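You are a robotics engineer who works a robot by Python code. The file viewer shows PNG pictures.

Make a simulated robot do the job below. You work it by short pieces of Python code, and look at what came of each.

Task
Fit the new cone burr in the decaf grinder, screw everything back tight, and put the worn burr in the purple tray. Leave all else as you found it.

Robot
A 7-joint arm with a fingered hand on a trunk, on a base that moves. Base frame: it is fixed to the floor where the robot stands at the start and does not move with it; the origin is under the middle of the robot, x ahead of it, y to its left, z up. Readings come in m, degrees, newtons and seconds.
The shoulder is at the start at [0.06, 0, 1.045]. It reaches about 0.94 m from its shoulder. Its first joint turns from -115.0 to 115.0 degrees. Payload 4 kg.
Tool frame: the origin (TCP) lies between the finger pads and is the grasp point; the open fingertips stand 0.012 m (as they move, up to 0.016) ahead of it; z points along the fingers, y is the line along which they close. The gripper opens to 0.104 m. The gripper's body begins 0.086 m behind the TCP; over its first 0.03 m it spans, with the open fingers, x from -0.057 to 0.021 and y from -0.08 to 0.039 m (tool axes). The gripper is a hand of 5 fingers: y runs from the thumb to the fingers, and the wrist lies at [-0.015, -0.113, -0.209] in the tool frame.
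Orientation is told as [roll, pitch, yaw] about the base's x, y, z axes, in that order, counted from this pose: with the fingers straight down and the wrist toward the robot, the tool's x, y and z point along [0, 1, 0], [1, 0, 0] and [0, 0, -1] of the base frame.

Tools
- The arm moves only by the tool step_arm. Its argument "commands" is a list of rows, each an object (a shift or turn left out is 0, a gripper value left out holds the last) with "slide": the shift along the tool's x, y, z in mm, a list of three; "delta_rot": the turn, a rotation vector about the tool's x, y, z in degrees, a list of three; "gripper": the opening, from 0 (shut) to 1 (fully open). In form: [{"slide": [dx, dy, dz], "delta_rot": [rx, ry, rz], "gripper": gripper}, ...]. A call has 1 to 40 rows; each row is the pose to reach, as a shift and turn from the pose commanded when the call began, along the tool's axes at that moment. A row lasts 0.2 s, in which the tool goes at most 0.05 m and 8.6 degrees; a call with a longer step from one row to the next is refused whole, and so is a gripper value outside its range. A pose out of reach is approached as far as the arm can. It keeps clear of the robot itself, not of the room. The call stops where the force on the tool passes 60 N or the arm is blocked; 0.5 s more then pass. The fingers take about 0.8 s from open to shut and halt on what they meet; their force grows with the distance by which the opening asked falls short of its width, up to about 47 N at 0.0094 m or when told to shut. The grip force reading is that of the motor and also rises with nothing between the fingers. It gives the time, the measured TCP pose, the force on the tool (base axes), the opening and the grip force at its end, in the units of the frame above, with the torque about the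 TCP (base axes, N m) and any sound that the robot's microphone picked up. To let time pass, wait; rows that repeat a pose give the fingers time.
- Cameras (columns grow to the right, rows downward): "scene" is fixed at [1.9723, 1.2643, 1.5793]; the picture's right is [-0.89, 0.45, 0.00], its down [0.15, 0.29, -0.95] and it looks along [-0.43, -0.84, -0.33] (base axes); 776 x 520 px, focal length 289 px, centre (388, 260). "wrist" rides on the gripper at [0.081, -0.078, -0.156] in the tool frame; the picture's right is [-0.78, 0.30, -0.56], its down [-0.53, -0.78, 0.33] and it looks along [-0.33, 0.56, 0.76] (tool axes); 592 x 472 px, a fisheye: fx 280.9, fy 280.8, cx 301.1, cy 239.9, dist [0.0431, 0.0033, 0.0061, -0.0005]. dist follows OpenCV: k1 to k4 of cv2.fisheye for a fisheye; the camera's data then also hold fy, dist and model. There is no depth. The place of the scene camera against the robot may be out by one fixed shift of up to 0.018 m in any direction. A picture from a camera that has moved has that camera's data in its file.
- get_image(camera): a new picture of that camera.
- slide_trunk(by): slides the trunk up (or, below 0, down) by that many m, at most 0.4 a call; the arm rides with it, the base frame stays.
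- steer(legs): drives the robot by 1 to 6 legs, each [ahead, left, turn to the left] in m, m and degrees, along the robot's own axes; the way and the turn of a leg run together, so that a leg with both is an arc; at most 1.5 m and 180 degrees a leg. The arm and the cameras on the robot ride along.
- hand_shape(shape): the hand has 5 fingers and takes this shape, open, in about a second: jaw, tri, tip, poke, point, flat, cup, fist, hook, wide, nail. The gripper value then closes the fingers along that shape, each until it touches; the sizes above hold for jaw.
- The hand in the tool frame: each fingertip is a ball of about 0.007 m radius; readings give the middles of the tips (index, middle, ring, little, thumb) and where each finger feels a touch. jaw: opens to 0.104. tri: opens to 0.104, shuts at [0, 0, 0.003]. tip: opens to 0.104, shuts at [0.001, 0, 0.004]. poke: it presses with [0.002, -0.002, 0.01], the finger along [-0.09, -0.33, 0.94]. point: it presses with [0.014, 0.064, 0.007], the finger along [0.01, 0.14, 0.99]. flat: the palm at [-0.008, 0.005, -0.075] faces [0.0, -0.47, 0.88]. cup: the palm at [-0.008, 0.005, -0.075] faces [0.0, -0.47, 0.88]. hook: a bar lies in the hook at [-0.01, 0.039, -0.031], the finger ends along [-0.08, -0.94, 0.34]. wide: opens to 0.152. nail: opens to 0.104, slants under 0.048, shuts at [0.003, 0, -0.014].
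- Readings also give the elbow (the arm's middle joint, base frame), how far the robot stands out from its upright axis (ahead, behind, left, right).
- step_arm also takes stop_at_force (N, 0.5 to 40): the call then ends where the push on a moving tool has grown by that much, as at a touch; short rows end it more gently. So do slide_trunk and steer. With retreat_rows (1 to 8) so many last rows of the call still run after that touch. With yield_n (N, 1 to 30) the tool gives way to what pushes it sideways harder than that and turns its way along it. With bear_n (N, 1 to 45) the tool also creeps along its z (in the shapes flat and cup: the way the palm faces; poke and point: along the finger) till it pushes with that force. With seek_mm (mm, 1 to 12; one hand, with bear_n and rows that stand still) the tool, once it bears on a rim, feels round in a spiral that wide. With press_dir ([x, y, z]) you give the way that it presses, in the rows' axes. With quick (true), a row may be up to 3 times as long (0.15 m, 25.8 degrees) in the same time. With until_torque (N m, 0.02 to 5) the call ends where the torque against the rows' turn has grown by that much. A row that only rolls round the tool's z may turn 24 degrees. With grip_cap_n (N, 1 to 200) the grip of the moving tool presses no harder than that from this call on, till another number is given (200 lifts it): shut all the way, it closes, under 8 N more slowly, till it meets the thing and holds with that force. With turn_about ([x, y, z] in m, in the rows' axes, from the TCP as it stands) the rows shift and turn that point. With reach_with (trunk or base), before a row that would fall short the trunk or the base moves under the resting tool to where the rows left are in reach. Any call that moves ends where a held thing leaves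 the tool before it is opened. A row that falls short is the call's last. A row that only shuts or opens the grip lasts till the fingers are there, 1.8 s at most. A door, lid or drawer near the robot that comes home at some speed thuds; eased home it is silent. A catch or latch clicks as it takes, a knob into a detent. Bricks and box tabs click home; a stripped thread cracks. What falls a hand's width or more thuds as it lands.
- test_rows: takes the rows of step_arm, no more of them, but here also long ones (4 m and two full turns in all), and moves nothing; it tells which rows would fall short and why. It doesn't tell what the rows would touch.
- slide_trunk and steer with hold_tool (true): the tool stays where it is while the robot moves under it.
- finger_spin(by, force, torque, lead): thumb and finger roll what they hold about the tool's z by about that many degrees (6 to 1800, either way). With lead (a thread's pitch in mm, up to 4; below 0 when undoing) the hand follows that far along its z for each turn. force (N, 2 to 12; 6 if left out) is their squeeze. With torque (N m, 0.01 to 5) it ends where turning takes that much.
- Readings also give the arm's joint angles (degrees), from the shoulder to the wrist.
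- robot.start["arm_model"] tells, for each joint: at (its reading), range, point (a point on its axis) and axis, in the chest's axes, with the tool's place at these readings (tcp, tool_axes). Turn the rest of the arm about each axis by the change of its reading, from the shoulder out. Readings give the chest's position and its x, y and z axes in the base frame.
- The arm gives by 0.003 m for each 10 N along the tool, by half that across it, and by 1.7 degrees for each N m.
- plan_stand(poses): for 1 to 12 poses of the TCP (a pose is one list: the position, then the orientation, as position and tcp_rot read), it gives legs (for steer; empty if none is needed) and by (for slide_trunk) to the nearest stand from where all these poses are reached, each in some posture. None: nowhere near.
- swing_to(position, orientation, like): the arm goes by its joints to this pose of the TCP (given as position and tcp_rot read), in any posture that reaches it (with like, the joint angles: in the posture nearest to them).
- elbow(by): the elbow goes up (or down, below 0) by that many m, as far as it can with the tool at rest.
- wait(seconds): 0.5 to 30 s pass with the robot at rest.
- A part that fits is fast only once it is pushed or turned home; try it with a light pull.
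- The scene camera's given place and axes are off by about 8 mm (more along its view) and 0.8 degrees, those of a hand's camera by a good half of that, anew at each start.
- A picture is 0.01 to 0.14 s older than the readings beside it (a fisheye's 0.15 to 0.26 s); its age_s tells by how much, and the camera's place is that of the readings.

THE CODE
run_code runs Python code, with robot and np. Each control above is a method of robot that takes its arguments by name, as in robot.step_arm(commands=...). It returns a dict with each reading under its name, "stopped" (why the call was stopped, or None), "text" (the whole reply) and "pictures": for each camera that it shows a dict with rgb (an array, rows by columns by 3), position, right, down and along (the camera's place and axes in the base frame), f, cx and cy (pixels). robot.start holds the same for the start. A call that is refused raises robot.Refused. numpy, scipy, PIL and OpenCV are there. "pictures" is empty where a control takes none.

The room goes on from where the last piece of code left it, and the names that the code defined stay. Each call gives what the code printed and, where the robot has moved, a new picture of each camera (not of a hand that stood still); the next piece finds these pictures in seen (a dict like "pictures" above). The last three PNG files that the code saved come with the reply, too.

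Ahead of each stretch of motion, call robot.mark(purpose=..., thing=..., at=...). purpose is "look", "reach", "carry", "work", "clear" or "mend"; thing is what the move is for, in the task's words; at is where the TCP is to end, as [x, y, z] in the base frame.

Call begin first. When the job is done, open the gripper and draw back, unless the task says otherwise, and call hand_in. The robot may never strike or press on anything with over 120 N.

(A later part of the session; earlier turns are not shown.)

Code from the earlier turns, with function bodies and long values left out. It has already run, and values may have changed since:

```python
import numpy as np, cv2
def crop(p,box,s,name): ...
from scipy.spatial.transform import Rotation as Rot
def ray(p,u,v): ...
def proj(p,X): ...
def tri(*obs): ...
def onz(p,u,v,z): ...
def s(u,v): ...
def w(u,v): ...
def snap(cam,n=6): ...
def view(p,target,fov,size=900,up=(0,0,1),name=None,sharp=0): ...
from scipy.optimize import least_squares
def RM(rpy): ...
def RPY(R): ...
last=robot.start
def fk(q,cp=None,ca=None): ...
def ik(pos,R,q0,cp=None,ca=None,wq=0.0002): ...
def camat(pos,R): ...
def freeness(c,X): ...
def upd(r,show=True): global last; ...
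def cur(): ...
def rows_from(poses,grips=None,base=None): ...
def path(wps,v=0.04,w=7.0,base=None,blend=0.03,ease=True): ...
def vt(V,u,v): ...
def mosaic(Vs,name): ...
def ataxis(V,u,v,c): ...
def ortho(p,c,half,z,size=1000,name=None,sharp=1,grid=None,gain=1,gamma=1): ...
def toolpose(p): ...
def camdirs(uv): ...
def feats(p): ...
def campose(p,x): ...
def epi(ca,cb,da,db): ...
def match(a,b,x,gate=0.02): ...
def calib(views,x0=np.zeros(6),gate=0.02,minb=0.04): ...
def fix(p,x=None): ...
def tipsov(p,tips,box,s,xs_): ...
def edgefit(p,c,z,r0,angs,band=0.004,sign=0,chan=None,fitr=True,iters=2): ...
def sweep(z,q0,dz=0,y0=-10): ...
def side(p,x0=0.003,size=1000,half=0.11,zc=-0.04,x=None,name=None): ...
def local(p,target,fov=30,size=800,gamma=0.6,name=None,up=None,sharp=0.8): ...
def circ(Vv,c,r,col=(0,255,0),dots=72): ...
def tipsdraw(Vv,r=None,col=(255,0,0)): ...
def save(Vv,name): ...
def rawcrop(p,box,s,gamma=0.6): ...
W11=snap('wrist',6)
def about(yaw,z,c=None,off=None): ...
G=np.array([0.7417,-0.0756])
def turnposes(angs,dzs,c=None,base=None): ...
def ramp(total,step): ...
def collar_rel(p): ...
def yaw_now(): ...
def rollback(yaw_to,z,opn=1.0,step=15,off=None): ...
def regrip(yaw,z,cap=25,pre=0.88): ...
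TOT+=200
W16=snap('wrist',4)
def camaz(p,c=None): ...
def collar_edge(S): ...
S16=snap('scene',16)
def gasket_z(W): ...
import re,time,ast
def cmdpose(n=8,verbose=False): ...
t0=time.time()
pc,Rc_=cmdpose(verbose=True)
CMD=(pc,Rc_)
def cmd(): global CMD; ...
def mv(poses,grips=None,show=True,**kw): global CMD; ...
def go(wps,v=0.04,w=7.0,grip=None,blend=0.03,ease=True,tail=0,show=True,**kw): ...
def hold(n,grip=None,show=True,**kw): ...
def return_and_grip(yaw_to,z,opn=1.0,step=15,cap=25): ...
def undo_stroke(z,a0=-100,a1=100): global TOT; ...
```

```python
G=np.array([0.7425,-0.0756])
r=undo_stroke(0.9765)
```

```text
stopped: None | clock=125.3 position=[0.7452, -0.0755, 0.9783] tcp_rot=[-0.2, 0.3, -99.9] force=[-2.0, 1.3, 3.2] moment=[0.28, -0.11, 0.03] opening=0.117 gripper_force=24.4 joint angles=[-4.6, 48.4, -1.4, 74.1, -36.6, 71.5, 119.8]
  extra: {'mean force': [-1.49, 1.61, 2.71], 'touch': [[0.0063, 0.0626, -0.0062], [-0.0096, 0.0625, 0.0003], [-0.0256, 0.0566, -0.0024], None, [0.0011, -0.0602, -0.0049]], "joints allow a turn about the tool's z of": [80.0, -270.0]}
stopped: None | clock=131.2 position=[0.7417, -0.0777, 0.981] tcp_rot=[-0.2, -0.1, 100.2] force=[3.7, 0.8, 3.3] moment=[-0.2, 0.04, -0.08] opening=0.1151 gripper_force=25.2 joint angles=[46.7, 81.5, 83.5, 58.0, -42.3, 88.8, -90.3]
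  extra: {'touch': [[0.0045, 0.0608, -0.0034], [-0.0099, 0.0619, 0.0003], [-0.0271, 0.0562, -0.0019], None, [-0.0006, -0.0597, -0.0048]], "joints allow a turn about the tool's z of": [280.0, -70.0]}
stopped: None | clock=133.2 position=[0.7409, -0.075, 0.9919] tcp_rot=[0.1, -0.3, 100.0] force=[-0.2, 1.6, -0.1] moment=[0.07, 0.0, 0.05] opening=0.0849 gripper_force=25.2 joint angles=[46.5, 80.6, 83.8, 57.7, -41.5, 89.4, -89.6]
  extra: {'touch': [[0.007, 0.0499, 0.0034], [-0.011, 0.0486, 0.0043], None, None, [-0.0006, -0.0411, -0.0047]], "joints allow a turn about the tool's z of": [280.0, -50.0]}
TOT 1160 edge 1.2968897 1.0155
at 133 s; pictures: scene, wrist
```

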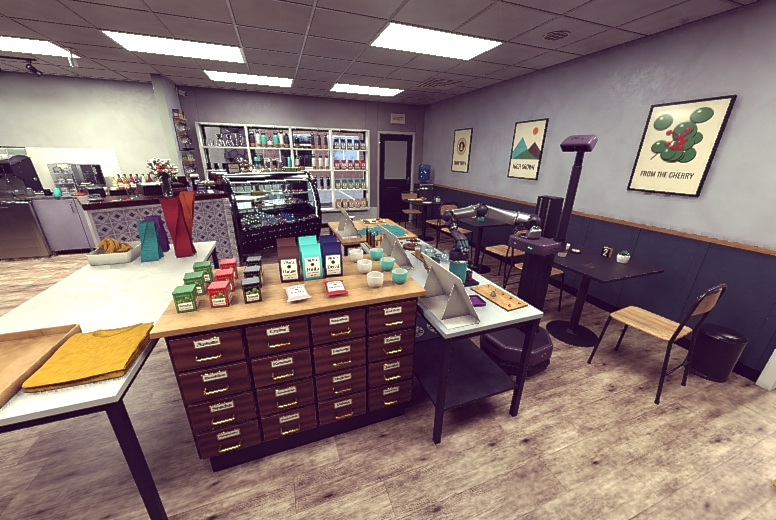

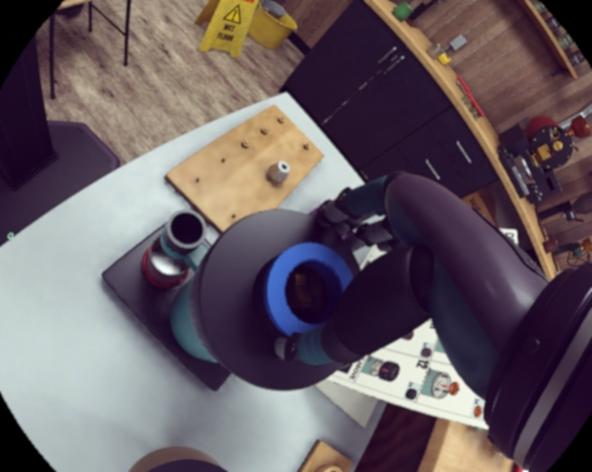

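```python
print(last['text'])
W17=snap('wrist',6);S17=snap('scene',16)
box=(440,230,490,285)
mosaic([rawcrop(S,box,14,0.7) for S in (S16,S17)],'a.png')
Vv=local(W17,(*G,0.98),64,1100,gamma=0.5);tipsdraw(Vv);save(Vv,'b.png')
```

```text
clock: 133.2
position: [0.7409, -0.075, 0.9919]
tcp_rot: [0.1, -0.3, 100.0]
force: [-0.2, 1.6, -0.1]
moment: [0.07, 0.0, 0.05]
opening: 0.0849
gripper_force: 25.2
shape: wide
fingertips: [[0.0068, 0.0518, 0.0042], [-0.0116, 0.0502, 0.0042], [-0.0273, 0.0539, 0.002], [-0.0433, 0.0493, -0.0151], [-0.0015, -0.0418, 0.0042]]
touch: [[0.007, 0.0499, 0.0034], [-0.011, 0.0486, 0.0043], -, -, [-0.0006, -0.0411, -0.0047]]
joint angles: [46.5, 80.6, 83.8, 57.7, -41.5, 89.4, -89.6]
elbow: [0.4297, -0.2525, 1.2043]
joints allow a turn about the tool's z of: [280.0, -50.0]
trunk travel left (down, up): [-0.724, 0.266]
robot x, y, heading: [0.131, 0.0034, -0.0]
stands out: [0.692, 0.276, 0.276, 0.325]
chest position: [0.1338, -0.0008, 1.1451]
chest axes: [[1.0, 0.001, -0.0019], [-0.001, 1.0, 0.0002], [0.0019, -0.0002, 1.0]]
at 133 s; pictures: a.png, b.png
```

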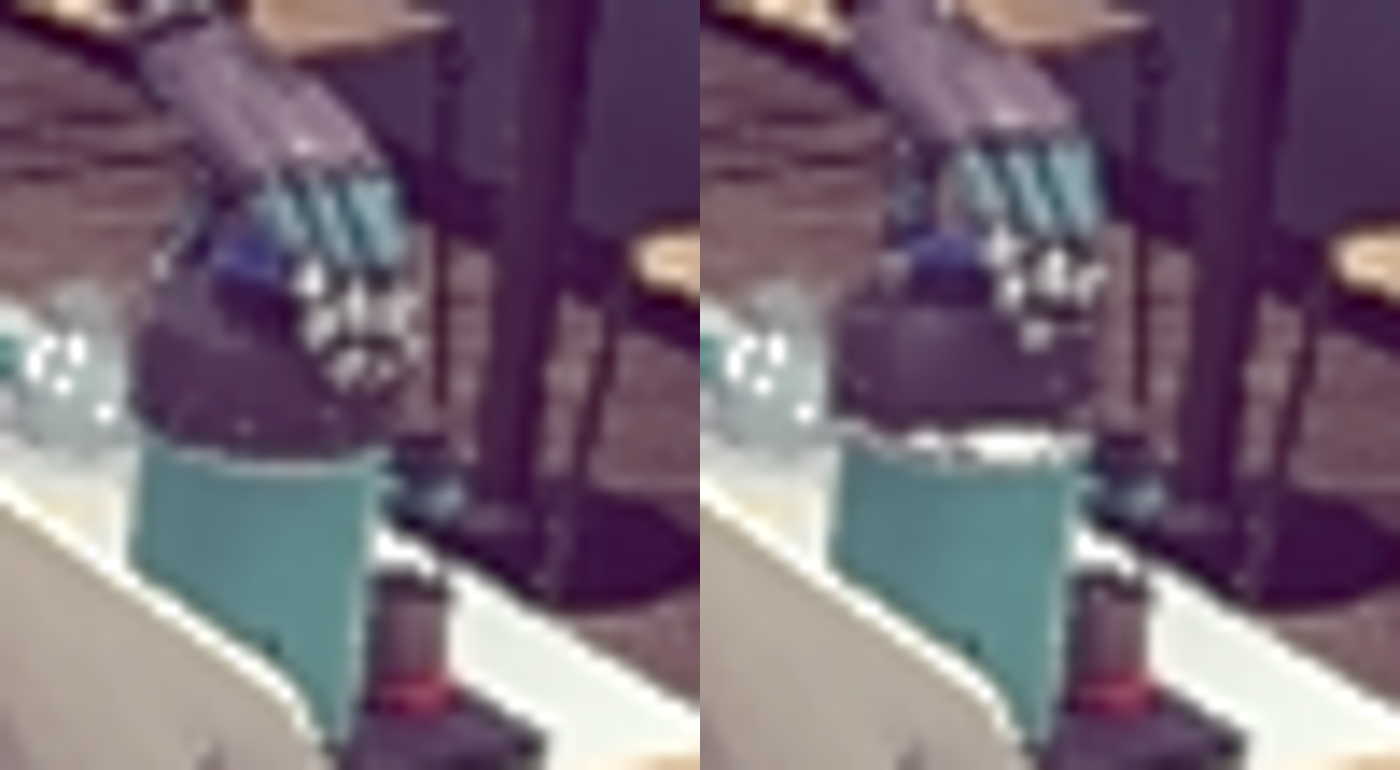

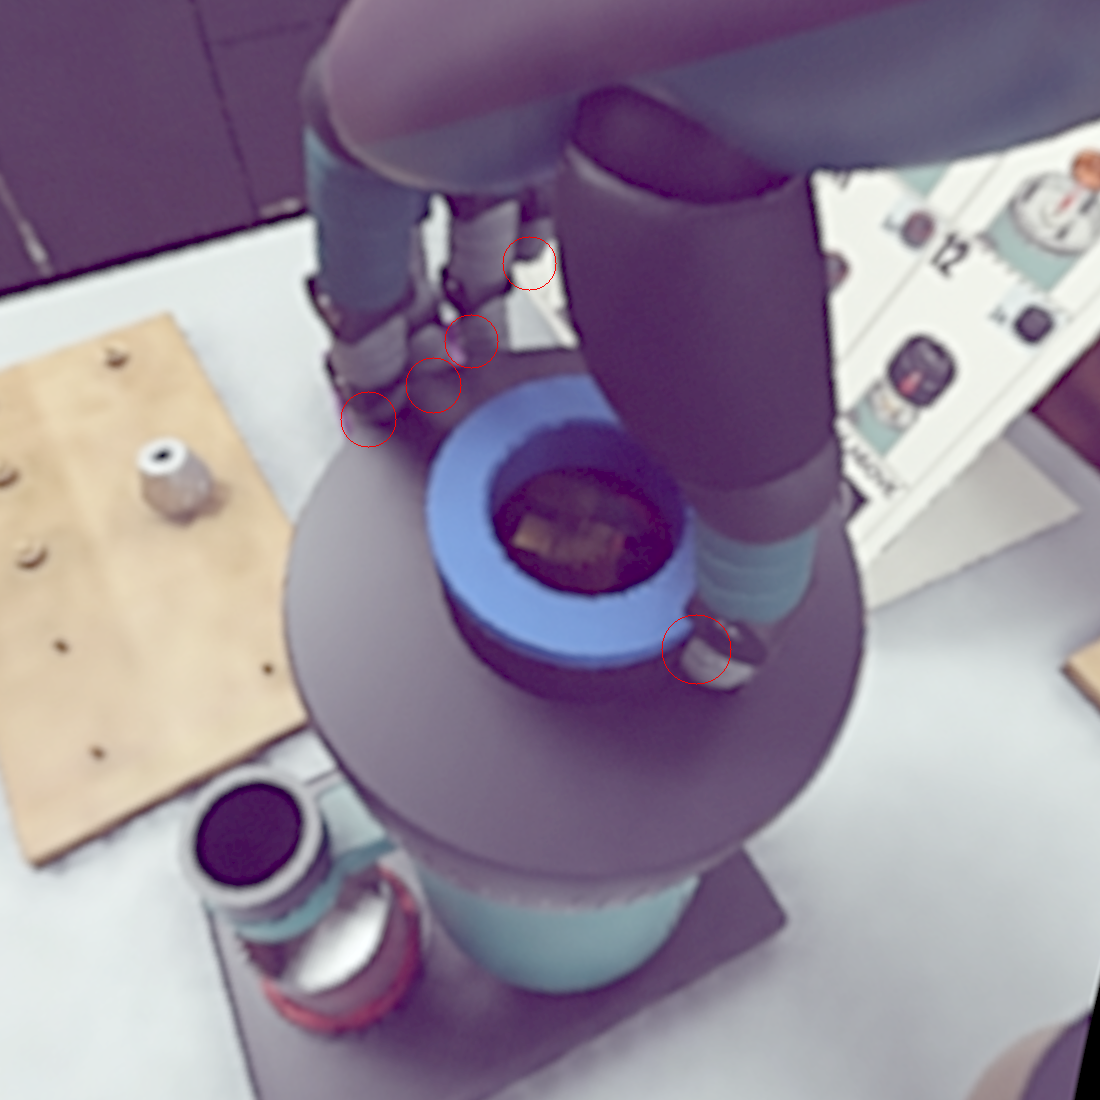

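```python
def fitpose(Vv,groups,c0):
    def res(x):
        n=np.array([x[3],x[4],1.]);n/=np.linalg.norm(n);out=[]
        for rr,h,pts in groups:
            c=x[:3]+n*h
            for u,v in pts:
                o,d=ray(Vv,u,v);X=o+d*((c-o)@n)/(d@n);out.append(np.linalg.norm(X-c)-rr)
        return np.array(out)
    s=least_squares(res,np.r_[c0,0,0]);return s.x,s.fun.std()
grp=[(0.0285,0,[(427,510),(440,450),(480,405),(540,379),(575,375),(445,575),(490,620),(560,650),(630,652)]),
     (0.018,0,[(488,500),(505,452),(545,427),(600,420),(505,548),(545,583),(600,596),(650,580),(680,540)]),
     (0.0605,-0.029,[(284,600),(297,510),(335,445),(520,350),(570,348),(300,680),(866,620),(855,550),(845,700),(800,775)])]
x,e=fitpose(Vv,grp,[*G,1.015]);print(x,e,np.degrees(np.arctan(np.hypot(x[3],x[4]))))
n_=np.array([x[3],x[4],1.]);n_/=np.linalg.norm(n_)
print('top centre',x[:3]-0.029*n_,'bottom centre',x[:3]-0.083*n_)
Vq=local(W11,(*G,0.97),50,1000)
grp0=[(0.0285,0,[(368,430),(400,355),(500,315),(600,355),(630,430),(590,508),(500,542),(410,508)]),(0.018,0,[(421,428),(450,374),(500,358),(555,378),(578,428),(550,480),(500,497),(445,478)]),(0.0605,-0.029,[(251,505),(290,380),(400,297),(500,280),(620,315),(715,410),(740,505)])]
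print(fitpose(Vq,grp0,[*G,1.01]))
```

```text
[ 0.7401 -0.091   1.0139 -0.052  -0.1595] 0.0005380707036648021 9.525302417432341
top centre [ 0.7416 -0.0864  0.9853] bottom centre [ 0.7444 -0.0779  0.932 ]
(array([ 0.7426, -0.0748,  1.0119, -0.0291, -0.0002]), np.float64(0.0005105677453127637))
at 133 s; pictures: none, as the robot has not moved
```

```python
robot.mark(purpose='mend',thing='grinder collar',at=[*G,1.04])
p0,Rc=cmd()
poses=[(p0,Rc)]*5+[(p0+[0,0,0.003],Rc),(p0+[0,0,0.008],Rc)]
r=mv(poses,[0.56,0.60,0.64,0.70,0.78,0.85,0.9])
print(r['fingertips'])
W18=snap('wrist',6);S18=snap('scene',16)
mosaic([rawcrop(S,box,14,0.7) for S in (S17,S18)],'a.png')
Vv=local(W18,(*G,0.98),64,1100,gamma=0.5);tipsdraw(Vv);circ(Vv,(*G,0.985),0.0605);circ(Vv,(*G,1.014),0.0285);save(Vv,'b.png')
```

```text
stopped: None | clock=137.1 position=[0.7417, -0.0749, 1.0001] tcp_rot=[0.1, -0.2, 99.9] force=[0.3, -0.1, -0.4] moment=[0.01, 0.01, 0.02] opening=0.1384 gripper_force=0.0 joint angles=[46.4, 79.7, 83.9, 57.4, -41.1, 90.0, -89.3]
  extra: {"joints allow a turn about the tool's z of": [280.0, -40.0]}
[[0.006, 0.0748, -0.0079], [-0.0113, 0.0762, -0.0077], [-0.0272, 0.076, -0.0102], [-0.0434, 0.0703, -0.0301], [0.0005, -0.0761, -0.0086]]
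at 137 s; pictures: scene, wrist, a.png, b.png
```

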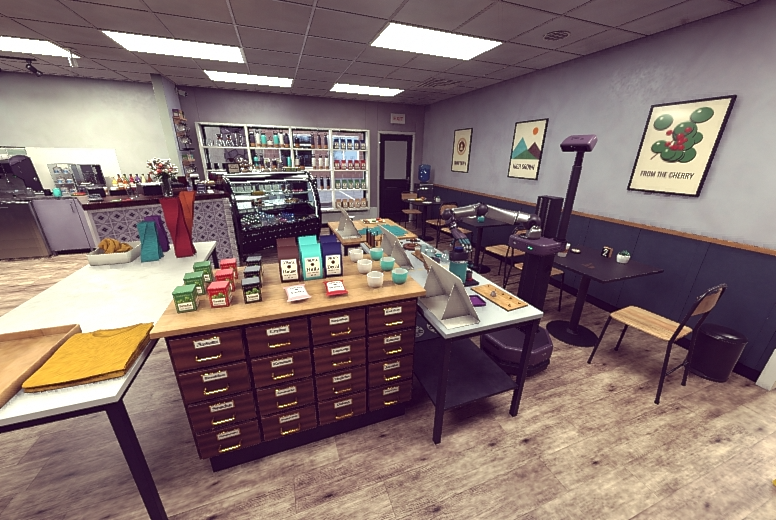

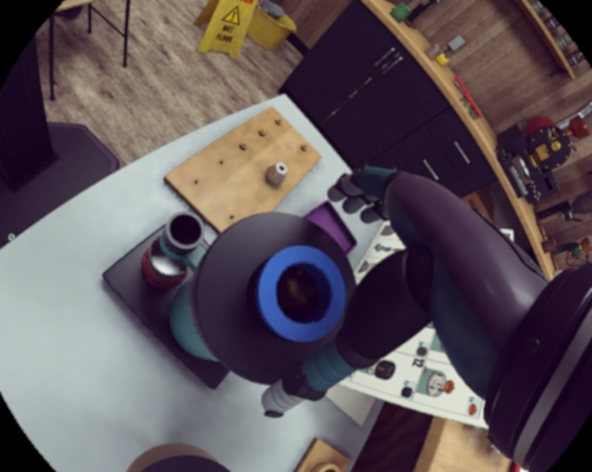

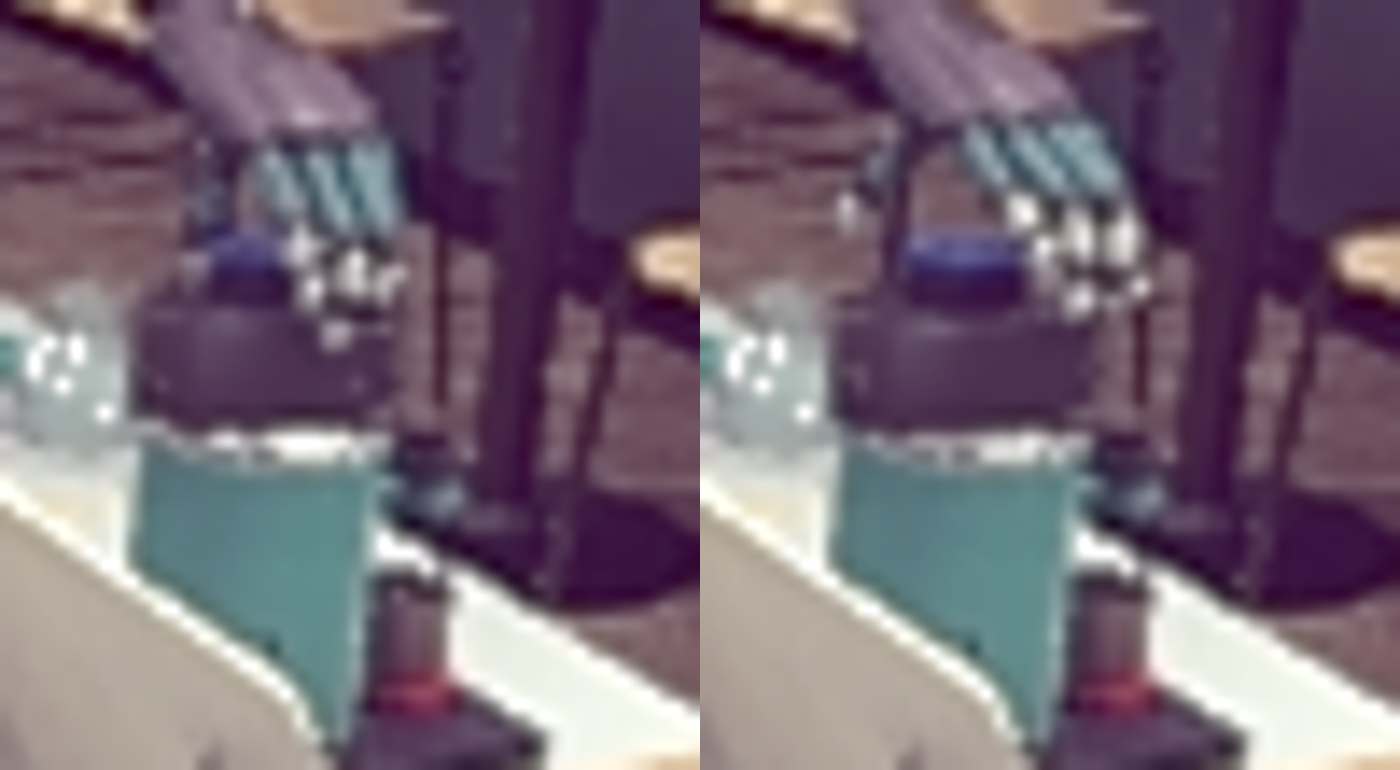

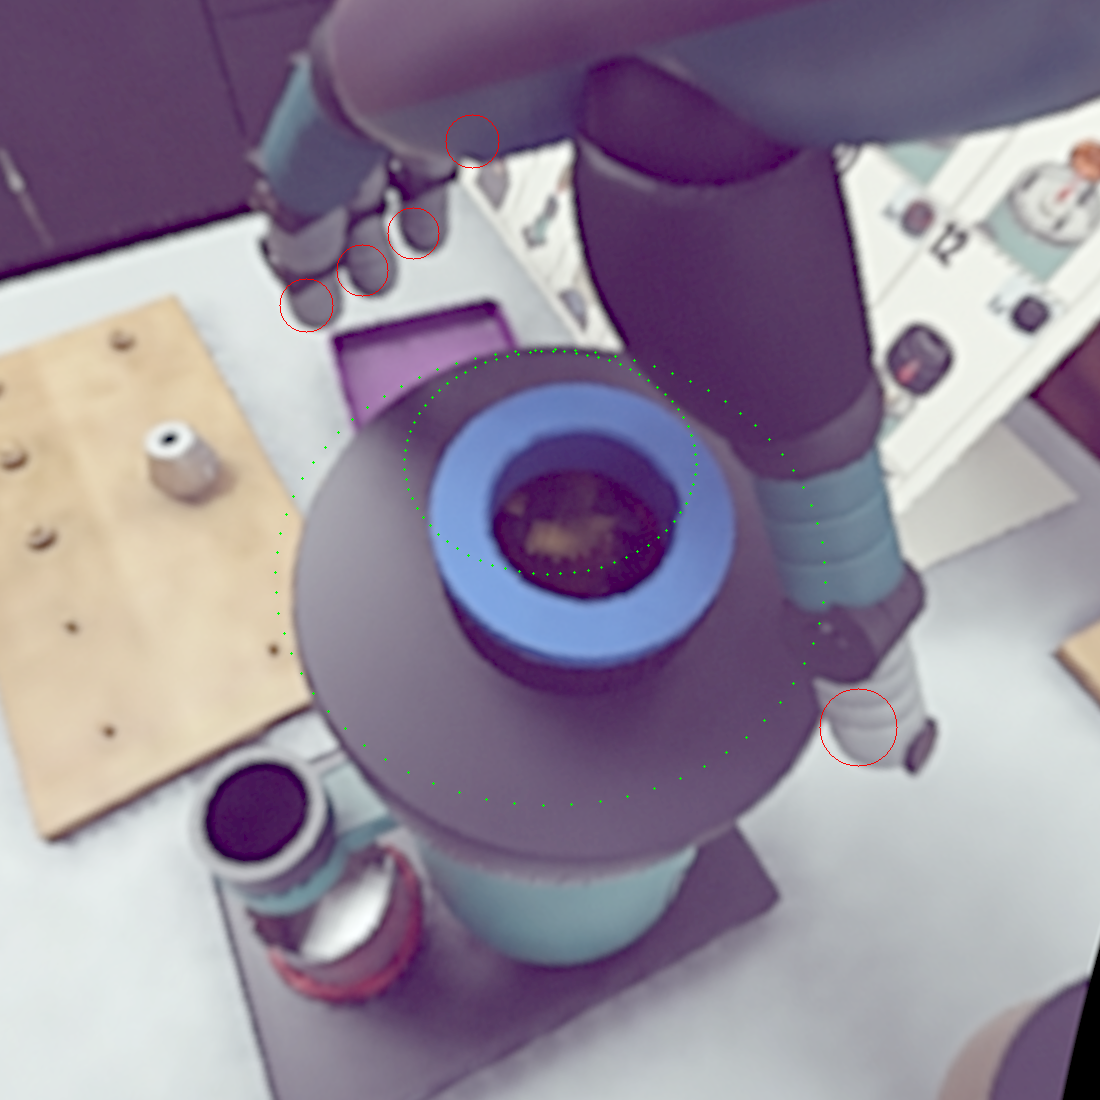

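```python
grp=[(0.0285,0,[(430,515),(445,455),(490,405),(580,382),(660,402),(715,450),(735,530),(705,605),(650,643),(580,655),(500,628),(450,580)]),
     (0.018,0,[(490,515),(510,460),(580,429),(650,452),(680,520),(650,580),(585,600),(520,574)]),
     (0.0605,-0.029,[(295,600),(310,505),(355,435),(440,372),(540,345),(600,350),(315,690),(790,765)])]
x,e=fitpose(Vv,grp,[*G,1.015]);print(x,e)
n_=np.array([x[3],x[4],1.]);n_/=np.linalg.norm(n_);gk=x[:3].copy()
def tiltR(n,yaw):
    ax=np.cross([0,0,1],n);return Rot.from_rotvec(ax/np.linalg.norm(ax)*np.arccos(n[2])).as_matrix()@RM((0,0,yaw))
robot.mark(purpose='mend',thing='grinder collar',at=(gk+0.04*n_).tolist())
p0,Rc=cmd()
r=go([(p0+[0,-0.004,0.04],(0,0,95)),(gk+0.045*n_,tiltR(n_,0))],w=8,v=0.03)
r=upd(robot.hand_shape(shape='tri'),False)
W19=snap('wrist',6)
Vv2=local(W19,gk-0.02*n_,56,1100,gamma=0.5,name='a.png')
```

```text
[ 0.7405 -0.0904  1.0132 -0.0629 -0.1688] 0.00041175086003981595
stopped: None | clock=140.6 position=[0.738, -0.0979, 1.058] tcp_rot=[9.6, -3.6, -0.4] force=[0.1, 0.0, 0.9] moment=[0.0, 0.0, -0.01] opening=0.1386 gripper_force=0.1 joint angles=[62.4, 41.8, 61.2, 98.4, -40.0, 23.1, 14.2]
  extra: {"joints allow a turn about the tool's z of": [170.0, -130.0]}
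at 141 s; pictures: scene, wrist, a.png
```

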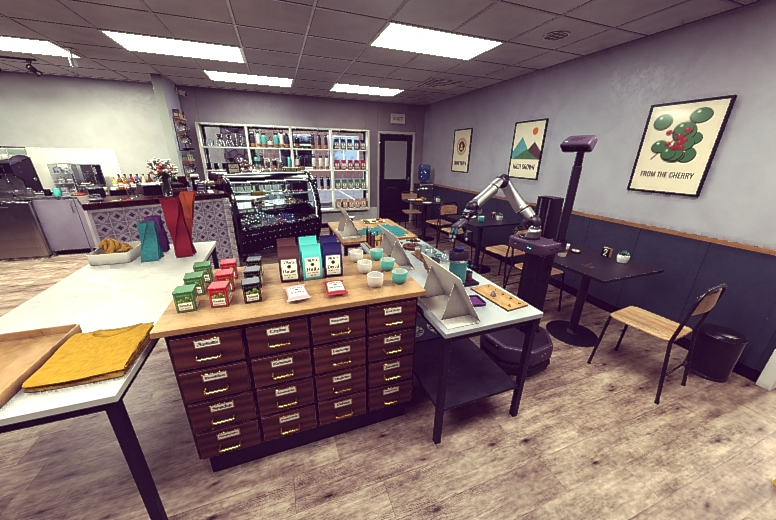

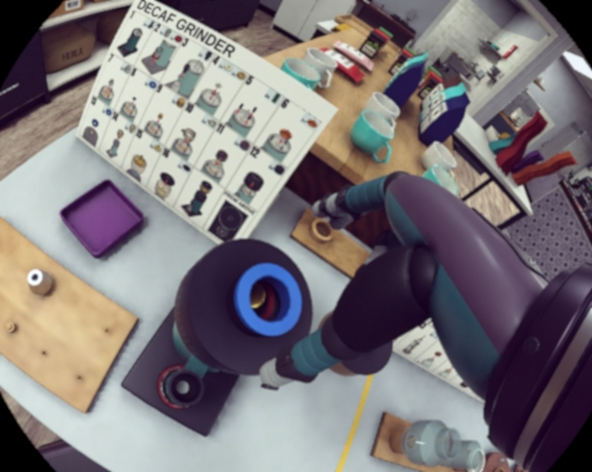

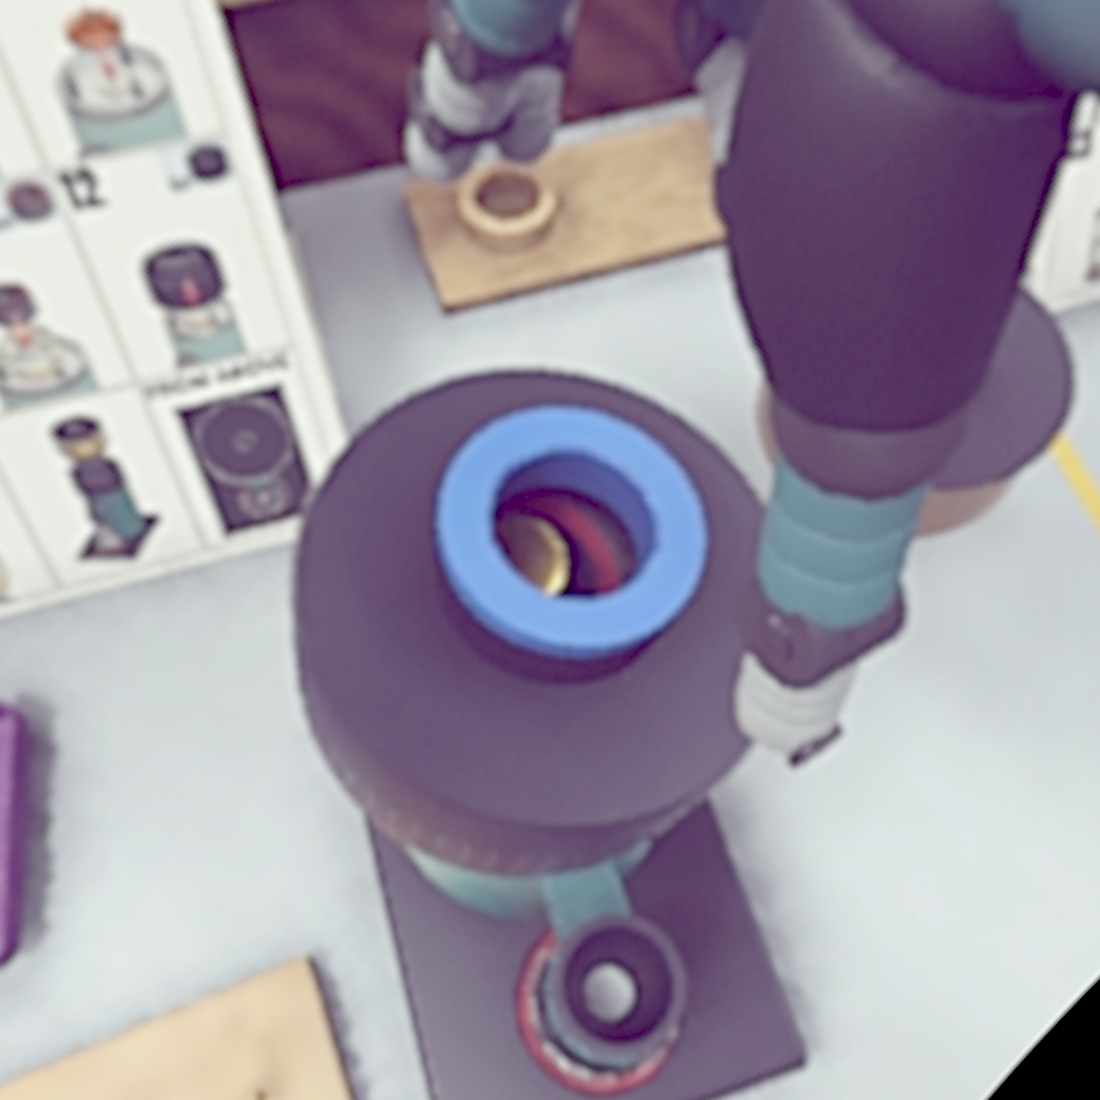

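```python
grp2=[(0.0285,0,[(437,520),(455,460),(500,420),(560,405),(630,420),(685,465),(708,540),(685,605),(590,645),(510,622),(455,575)]),
     (0.018,0,[(494,515),(515,467),(565,451),(625,472),(655,530),(635,580),(580,597),(520,570)]),
     (0.0605,-0.029,[(296,580),(320,480),(390,408),(460,378),(530,370),(600,380),(680,420),(750,485),(575,828),(700,790)])]
print(fitpose(Vv2,grp2,gk))
def res(x):
    n=np.array([x[3],x[4],1.]);n/=np.linalg.norm(n);out=[]
    for Vx,gs in ((Vv,grp),(Vv2,grp2)):
        for (rr,h),(_,_,pts) in zip(((x[5],0),(x[6],0),(x[7],x[8])),gs):
            c=x[:3]+n*h
            for u,v in pts:
                o,d=ray(Vx,u,v);X=o+d*((c-o)@n)/(d@n);out.append(np.linalg.norm(X-c)-rr)
    return np.array(out)
s=least_squares(res,np.r_[gk,0,0,0.0285,0.018,0.0605,-0.029]);print(s.x,s.fun.std())
```

```text
(array([ 0.7381, -0.0915,  1.0119, -0.0502, -0.1635]), np.float64(0.0007232592188818791))
[ 0.7385 -0.0911  1.0141 -0.0519 -0.1757  0.0288  0.0177  0.059  -0.0284] 0.0011211369321358332
at 141 s; pictures: none, as the robot has not moved
```

```python
gk=np.array([0.7388,-0.0911,1.0133]);n_=np.array([-0.052,-0.17,1.]);n_/=np.linalg.norm(n_)
Rt=tiltR(n_,0);pg=gk-0.0150*n_
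robot.mark(purpose='mend',thing='grinder collar',at=pg.tolist())
r=go([(pg,Rt)],v=0.012,grip=0.76,stop_at_force=5)
if not r['stopped']:
    r=hold(3,grip=0.0,grip_cap_n=18);print(r['fingertips'])
```

```text
stopped: None | clock=144.4 position=[0.741, -0.0888, 0.9992] tcp_rot=[9.7, -3.1, -0.3] force=[-0.6, 0.1, -0.4] moment=[0.01, 0.0, -0.02] opening=0.0793 gripper_force=0.0 joint angles=[55.0, 44.4, 50.9, 100.5, -43.5, 14.5, 17.9]
  extra: {"joints allow a turn about the tool's z of": [190.0, -170.0]}
stopped: None | clock=146.4 position=[0.7413, -0.089, 0.9992] tcp_rot=[9.7, -3.2, -0.3] force=[0.7, -0.7, 0.0] moment=[0.0, 0.02, 0.04] opening=0.0435 gripper_force=17.6 joint angles=[55.1, 44.3, 50.8, 100.5, -43.5, 14.3, 18.0]
  extra: {'mean force': [0.32, -0.19, 0.78], 'touch': [[0.0088, 0.0278, 0.0051], [-0.0069, 0.0273, 0.008], None, None, [-0.0003, -0.0276, 0.0028]], "joints allow a turn about the tool's z of": [190.0, -170.0]}
[[0.0106, 0.0282, 0.0037], [-0.0097, 0.0302, 0.0042], [-0.0251, -0.0066, -0.059], [-0.0355, -0.008, -0.0655], [0.0001, -0.0309, 0.0029]]
at 146 s; pictures: scene, wrist
```

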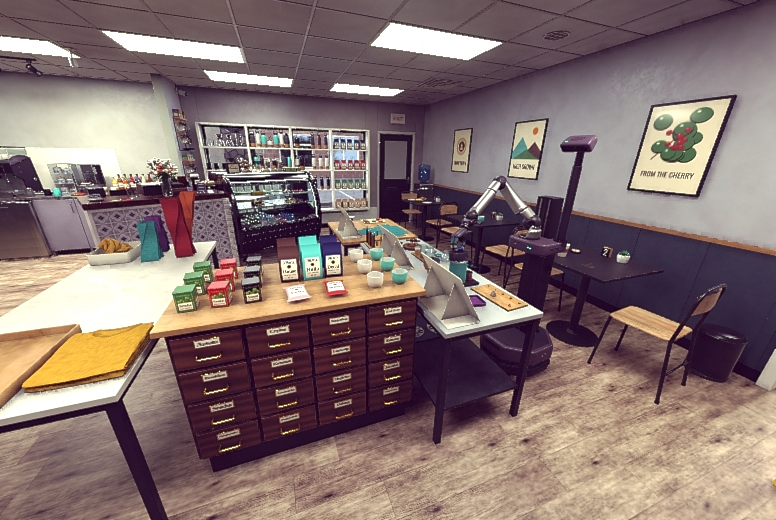

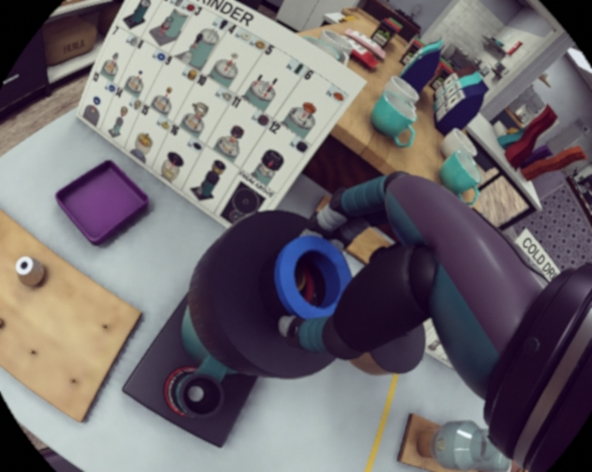

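```python
robot.mark(purpose='mend',thing='grinder collar',at=[*G,1.014])
r=go([((0.7422,-0.0756,1.014),(0,0,0))],v=0.003,w=1.5,stop_at_force=8)
W20=snap('wrist',4);S20=snap('scene',12)
mosaic([rawcrop(S20,box,14,0.7),local(W20,(*G,0.985),60,770,gamma=0.5)],'a.png')
```

```text
stopped: None | clock=148.5 position=[0.7411, -0.0752, 1.013] tcp_rot=[0.0, -0.1, 0.0] force=[2.1, -0.3, -2.5] moment=[-0.01, -0.14, 0.05] opening=0.0395 gripper_force=18.1 joint angles=[42.4, 36.2, 41.0, 99.8, -47.1, 18.9, 25.7]
  extra: {'touch': [[0.0094, 0.026, 0.004], [-0.007, 0.0284, 0.01], None, None, [-0.0014, -0.028, 0.0031]], "joints allow a turn about the tool's z of": [170.0, -140.0]}
at 149 s; pictures: scene, wrist, a.png
```

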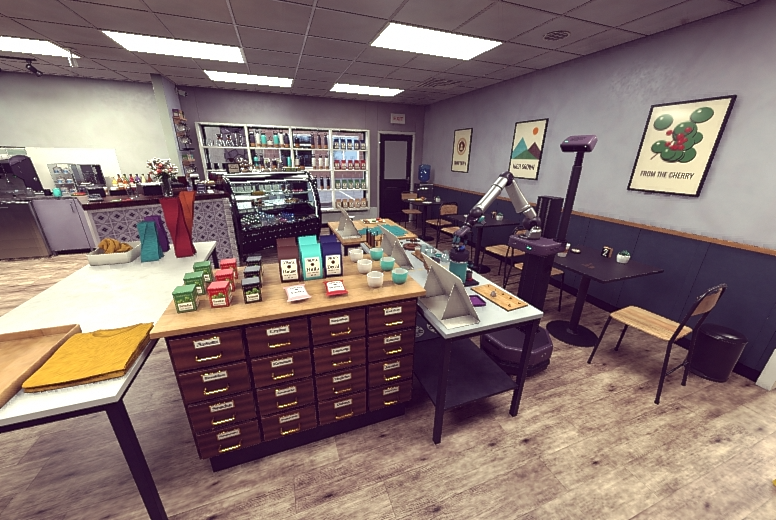

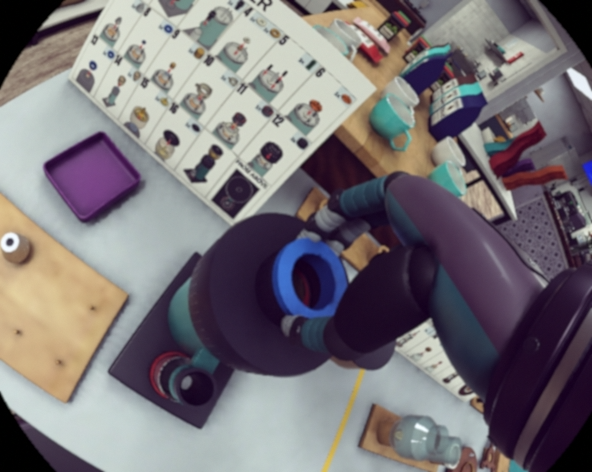

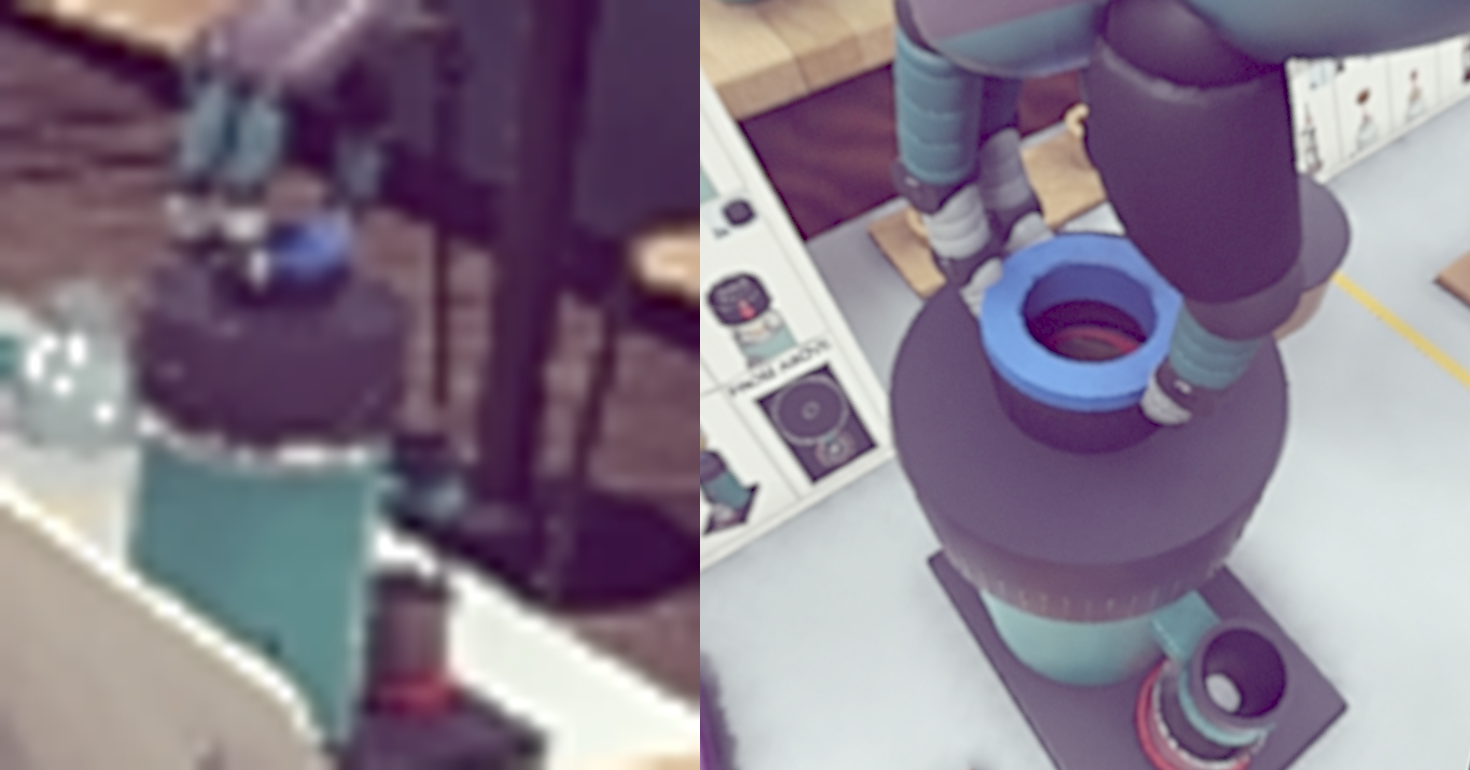

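```python
Vv=local(W20,(*G,1.0),50,1100,gamma=0.5);t_,R_=cur()
circ(Vv,t_+[0,0,0.015],0.0288);circ(Vv,t_+[0,0,0.015],0.0177);circ(Vv,t_+[0,0,0.015-0.0284],0.060);circ(Vv,t_+[0,0,0.015-0.0284-0.054],0.061);tipsdraw(Vv);save(Vv,'a.png')
```

```text
at 149 s; pictures: a.png
```

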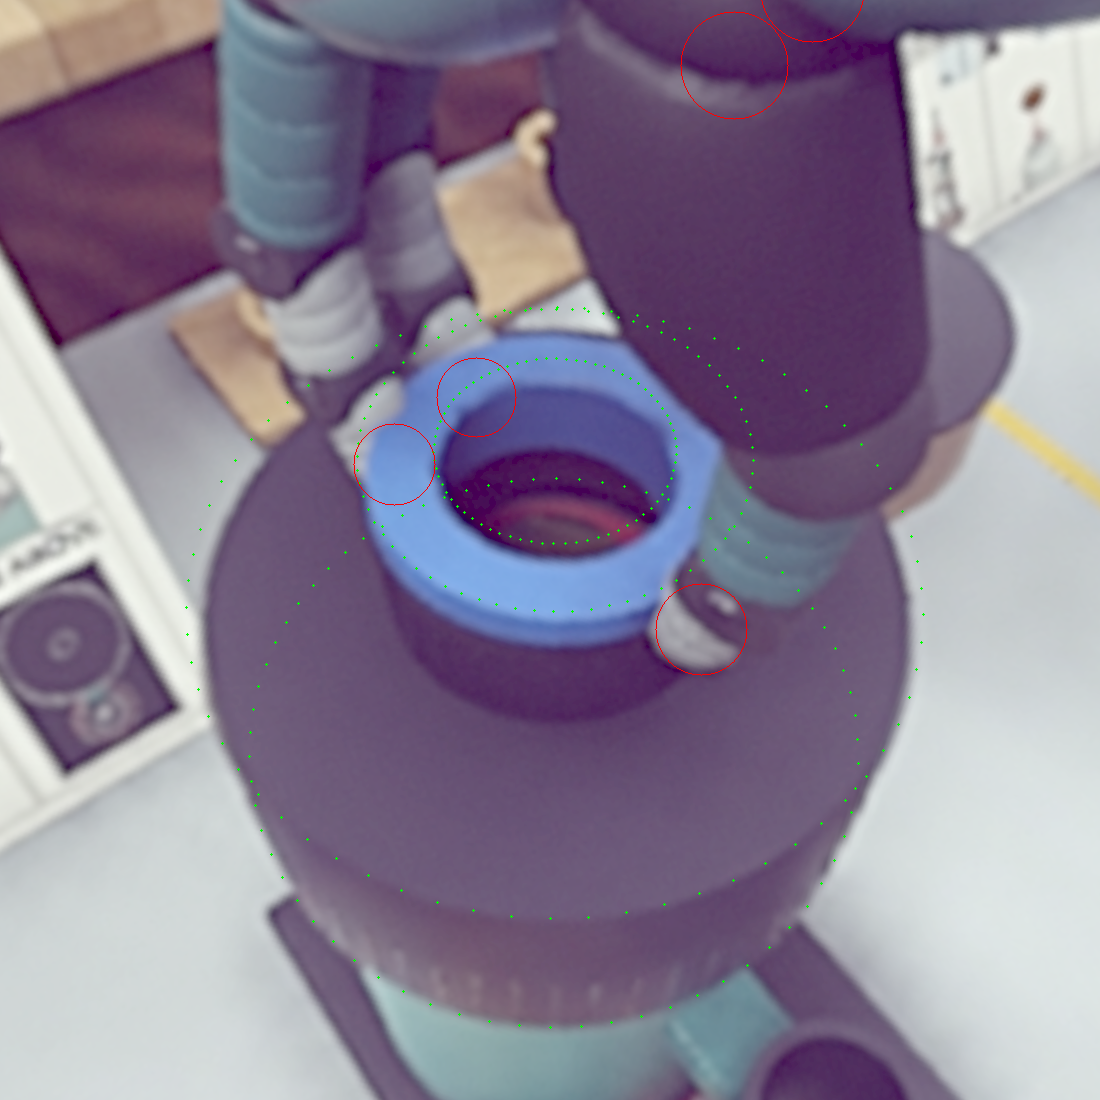

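```python
grp=[(0.0288,0,[(362,490),(375,425),(420,370),(500,338),(560,333),(620,345),(400,570),(470,610),(560,624),(640,610)]),
     (0.0177,0,[(442,475),(462,420),(510,390),(560,385),(620,397),(665,435),(678,480),(660,520),(600,553),(550,557),(480,535)]),
     (0.060,-0.0284,[(205,630),(220,550),(260,480),(910,630),(900,550),(555,920),(400,888),(700,890)])]
x,e=fitpose(Vv,grp,t_+[0,0,0.012]);print(x,x[:3]-t_,e,last['fingertips'])
robot.mark(purpose='carry',thing='grinder collar',at=[0.60,-0.25,0.83])
r=go([((0.7428,-0.0756,1.095),(0,0,0))],v=0.012,stop_at_force=6);print(r['fingertips'])
W21=snap('wrist',4);S21=snap('scene',12)
d=np.clip(128+3*(W21['fl']-W20['fl']),0,255).astype(np.uint8);bx=(170,190,380,390)
mosaic([rawcrop(W21,bx,3),rawcrop({'rgb':d},bx,3,1),rawcrop(S21,(440,225,490,275),12,0.7)],'b.png')
```

```text
[ 0.7429 -0.0771  1.0202  0.0193  0.0056] [ 0.0018 -0.0019  0.0072] 0.0006233105632307513 [[0.0102, 0.0274, 0.0043], [-0.0095, 0.0289, 0.0041], [-0.0252, -0.0042, -0.0664], [-0.037, -0.0053, -0.0715], [-0.0013, -0.0299, 0.003]]
stopped: None | clock=152.3 position=[0.7423, -0.0752, 1.0954] tcp_rot=[-0.2, 0.2, 0.1] force=[0.0, 0.4, -2.4] moment=[0.02, -0.01, 0.01] opening=0.0368 gripper_force=18.3 joint angles=[50.9, 32.3, 53.7, 94.8, -39.0, 31.3, 17.3]
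  extra: {'touch': [[0.0098, 0.0244, 0.0027], [-0.0057, 0.0267, 0.0109], None, None, [-0.0047, -0.0291, 0.0069]], "joints allow a turn about the tool's z of": [140.0, -120.0]}
[[0.0099, 0.025, 0.0043], [-0.0101, 0.0277, 0.0044], [-0.0252, -0.0042, -0.0664], [-0.037, -0.0053, -0.0715], [-0.0011, -0.028, 0.0034]]
at 152 s; pictures: scene, wrist, b.png
```

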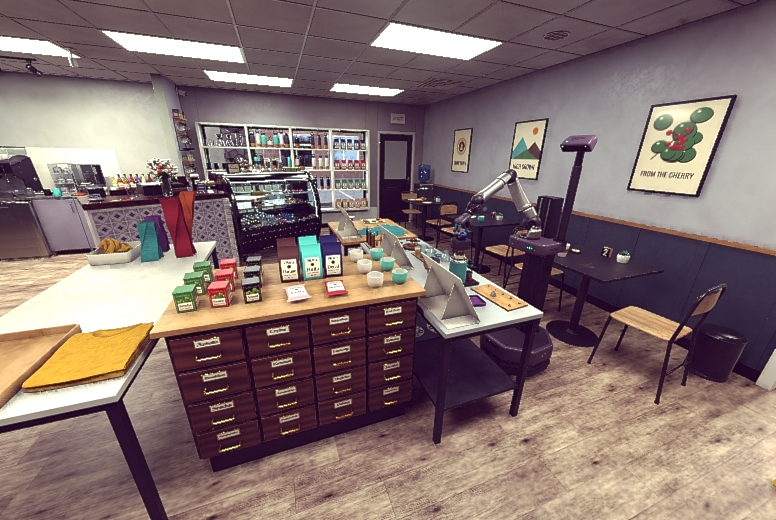

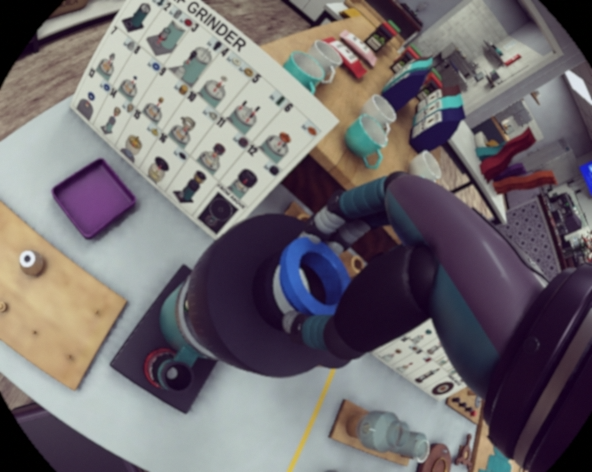

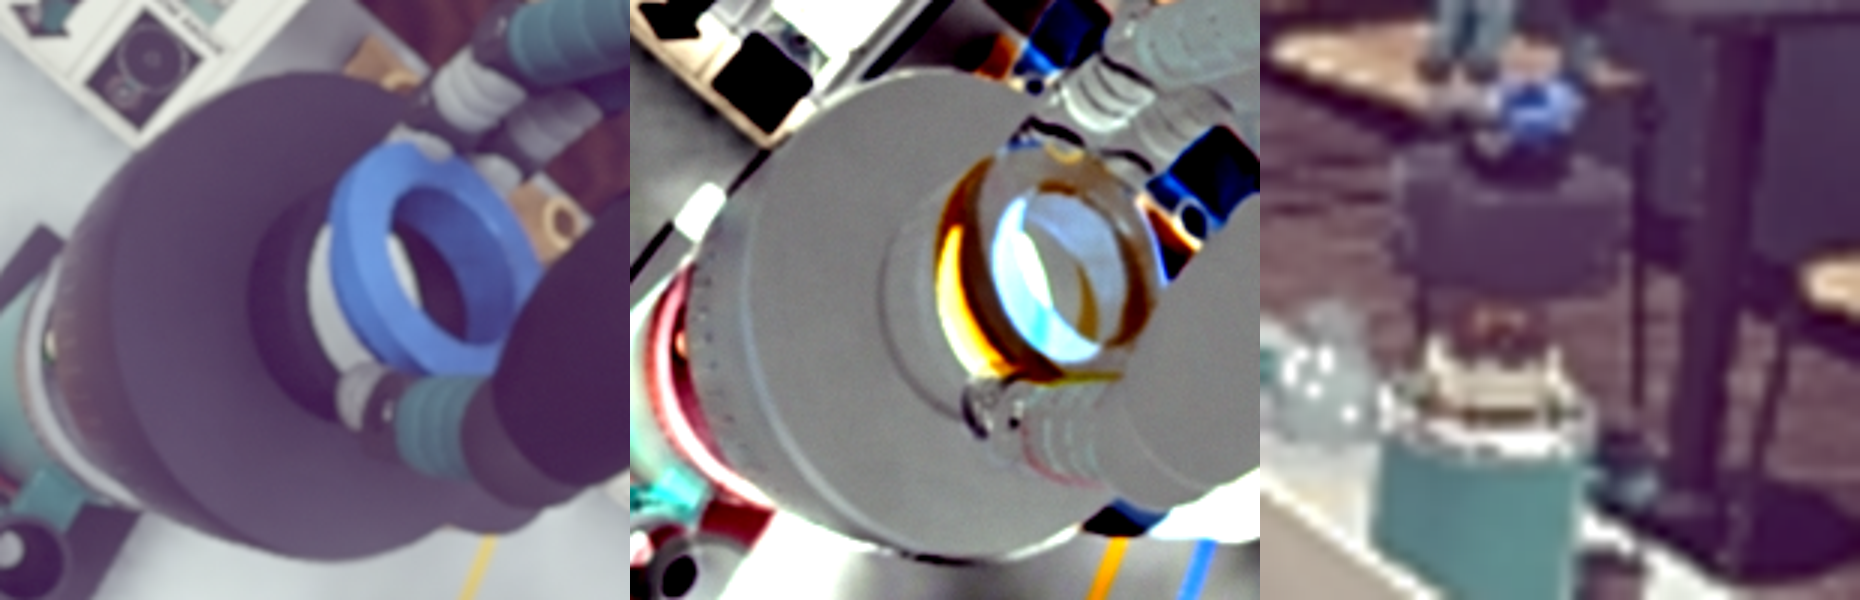

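```python
t_,R_=cur()
W21b=snap('wrist',8)
print(toolpose(W21b)[0],np.abs(W21b['fl']-W21['fl'])[200:380,200:360].mean())
Vv=local(W21b,t_-[0,0,0.008],46,1100,gamma=0.5);tipsdraw(Vv)
for tp in last['touch']:
    if tp is not None:
        m=proj(Vv,t_+R_@np.array(tp));cv2.circle(Vv['rgb'],(int(m[0]),int(m[1])),4,(255,255,0),-1)
save(Vv,'a.png')
```

```text
[ 0.7432 -0.076   1.0942] 3.1923134
at 152 s; pictures: a.png
```

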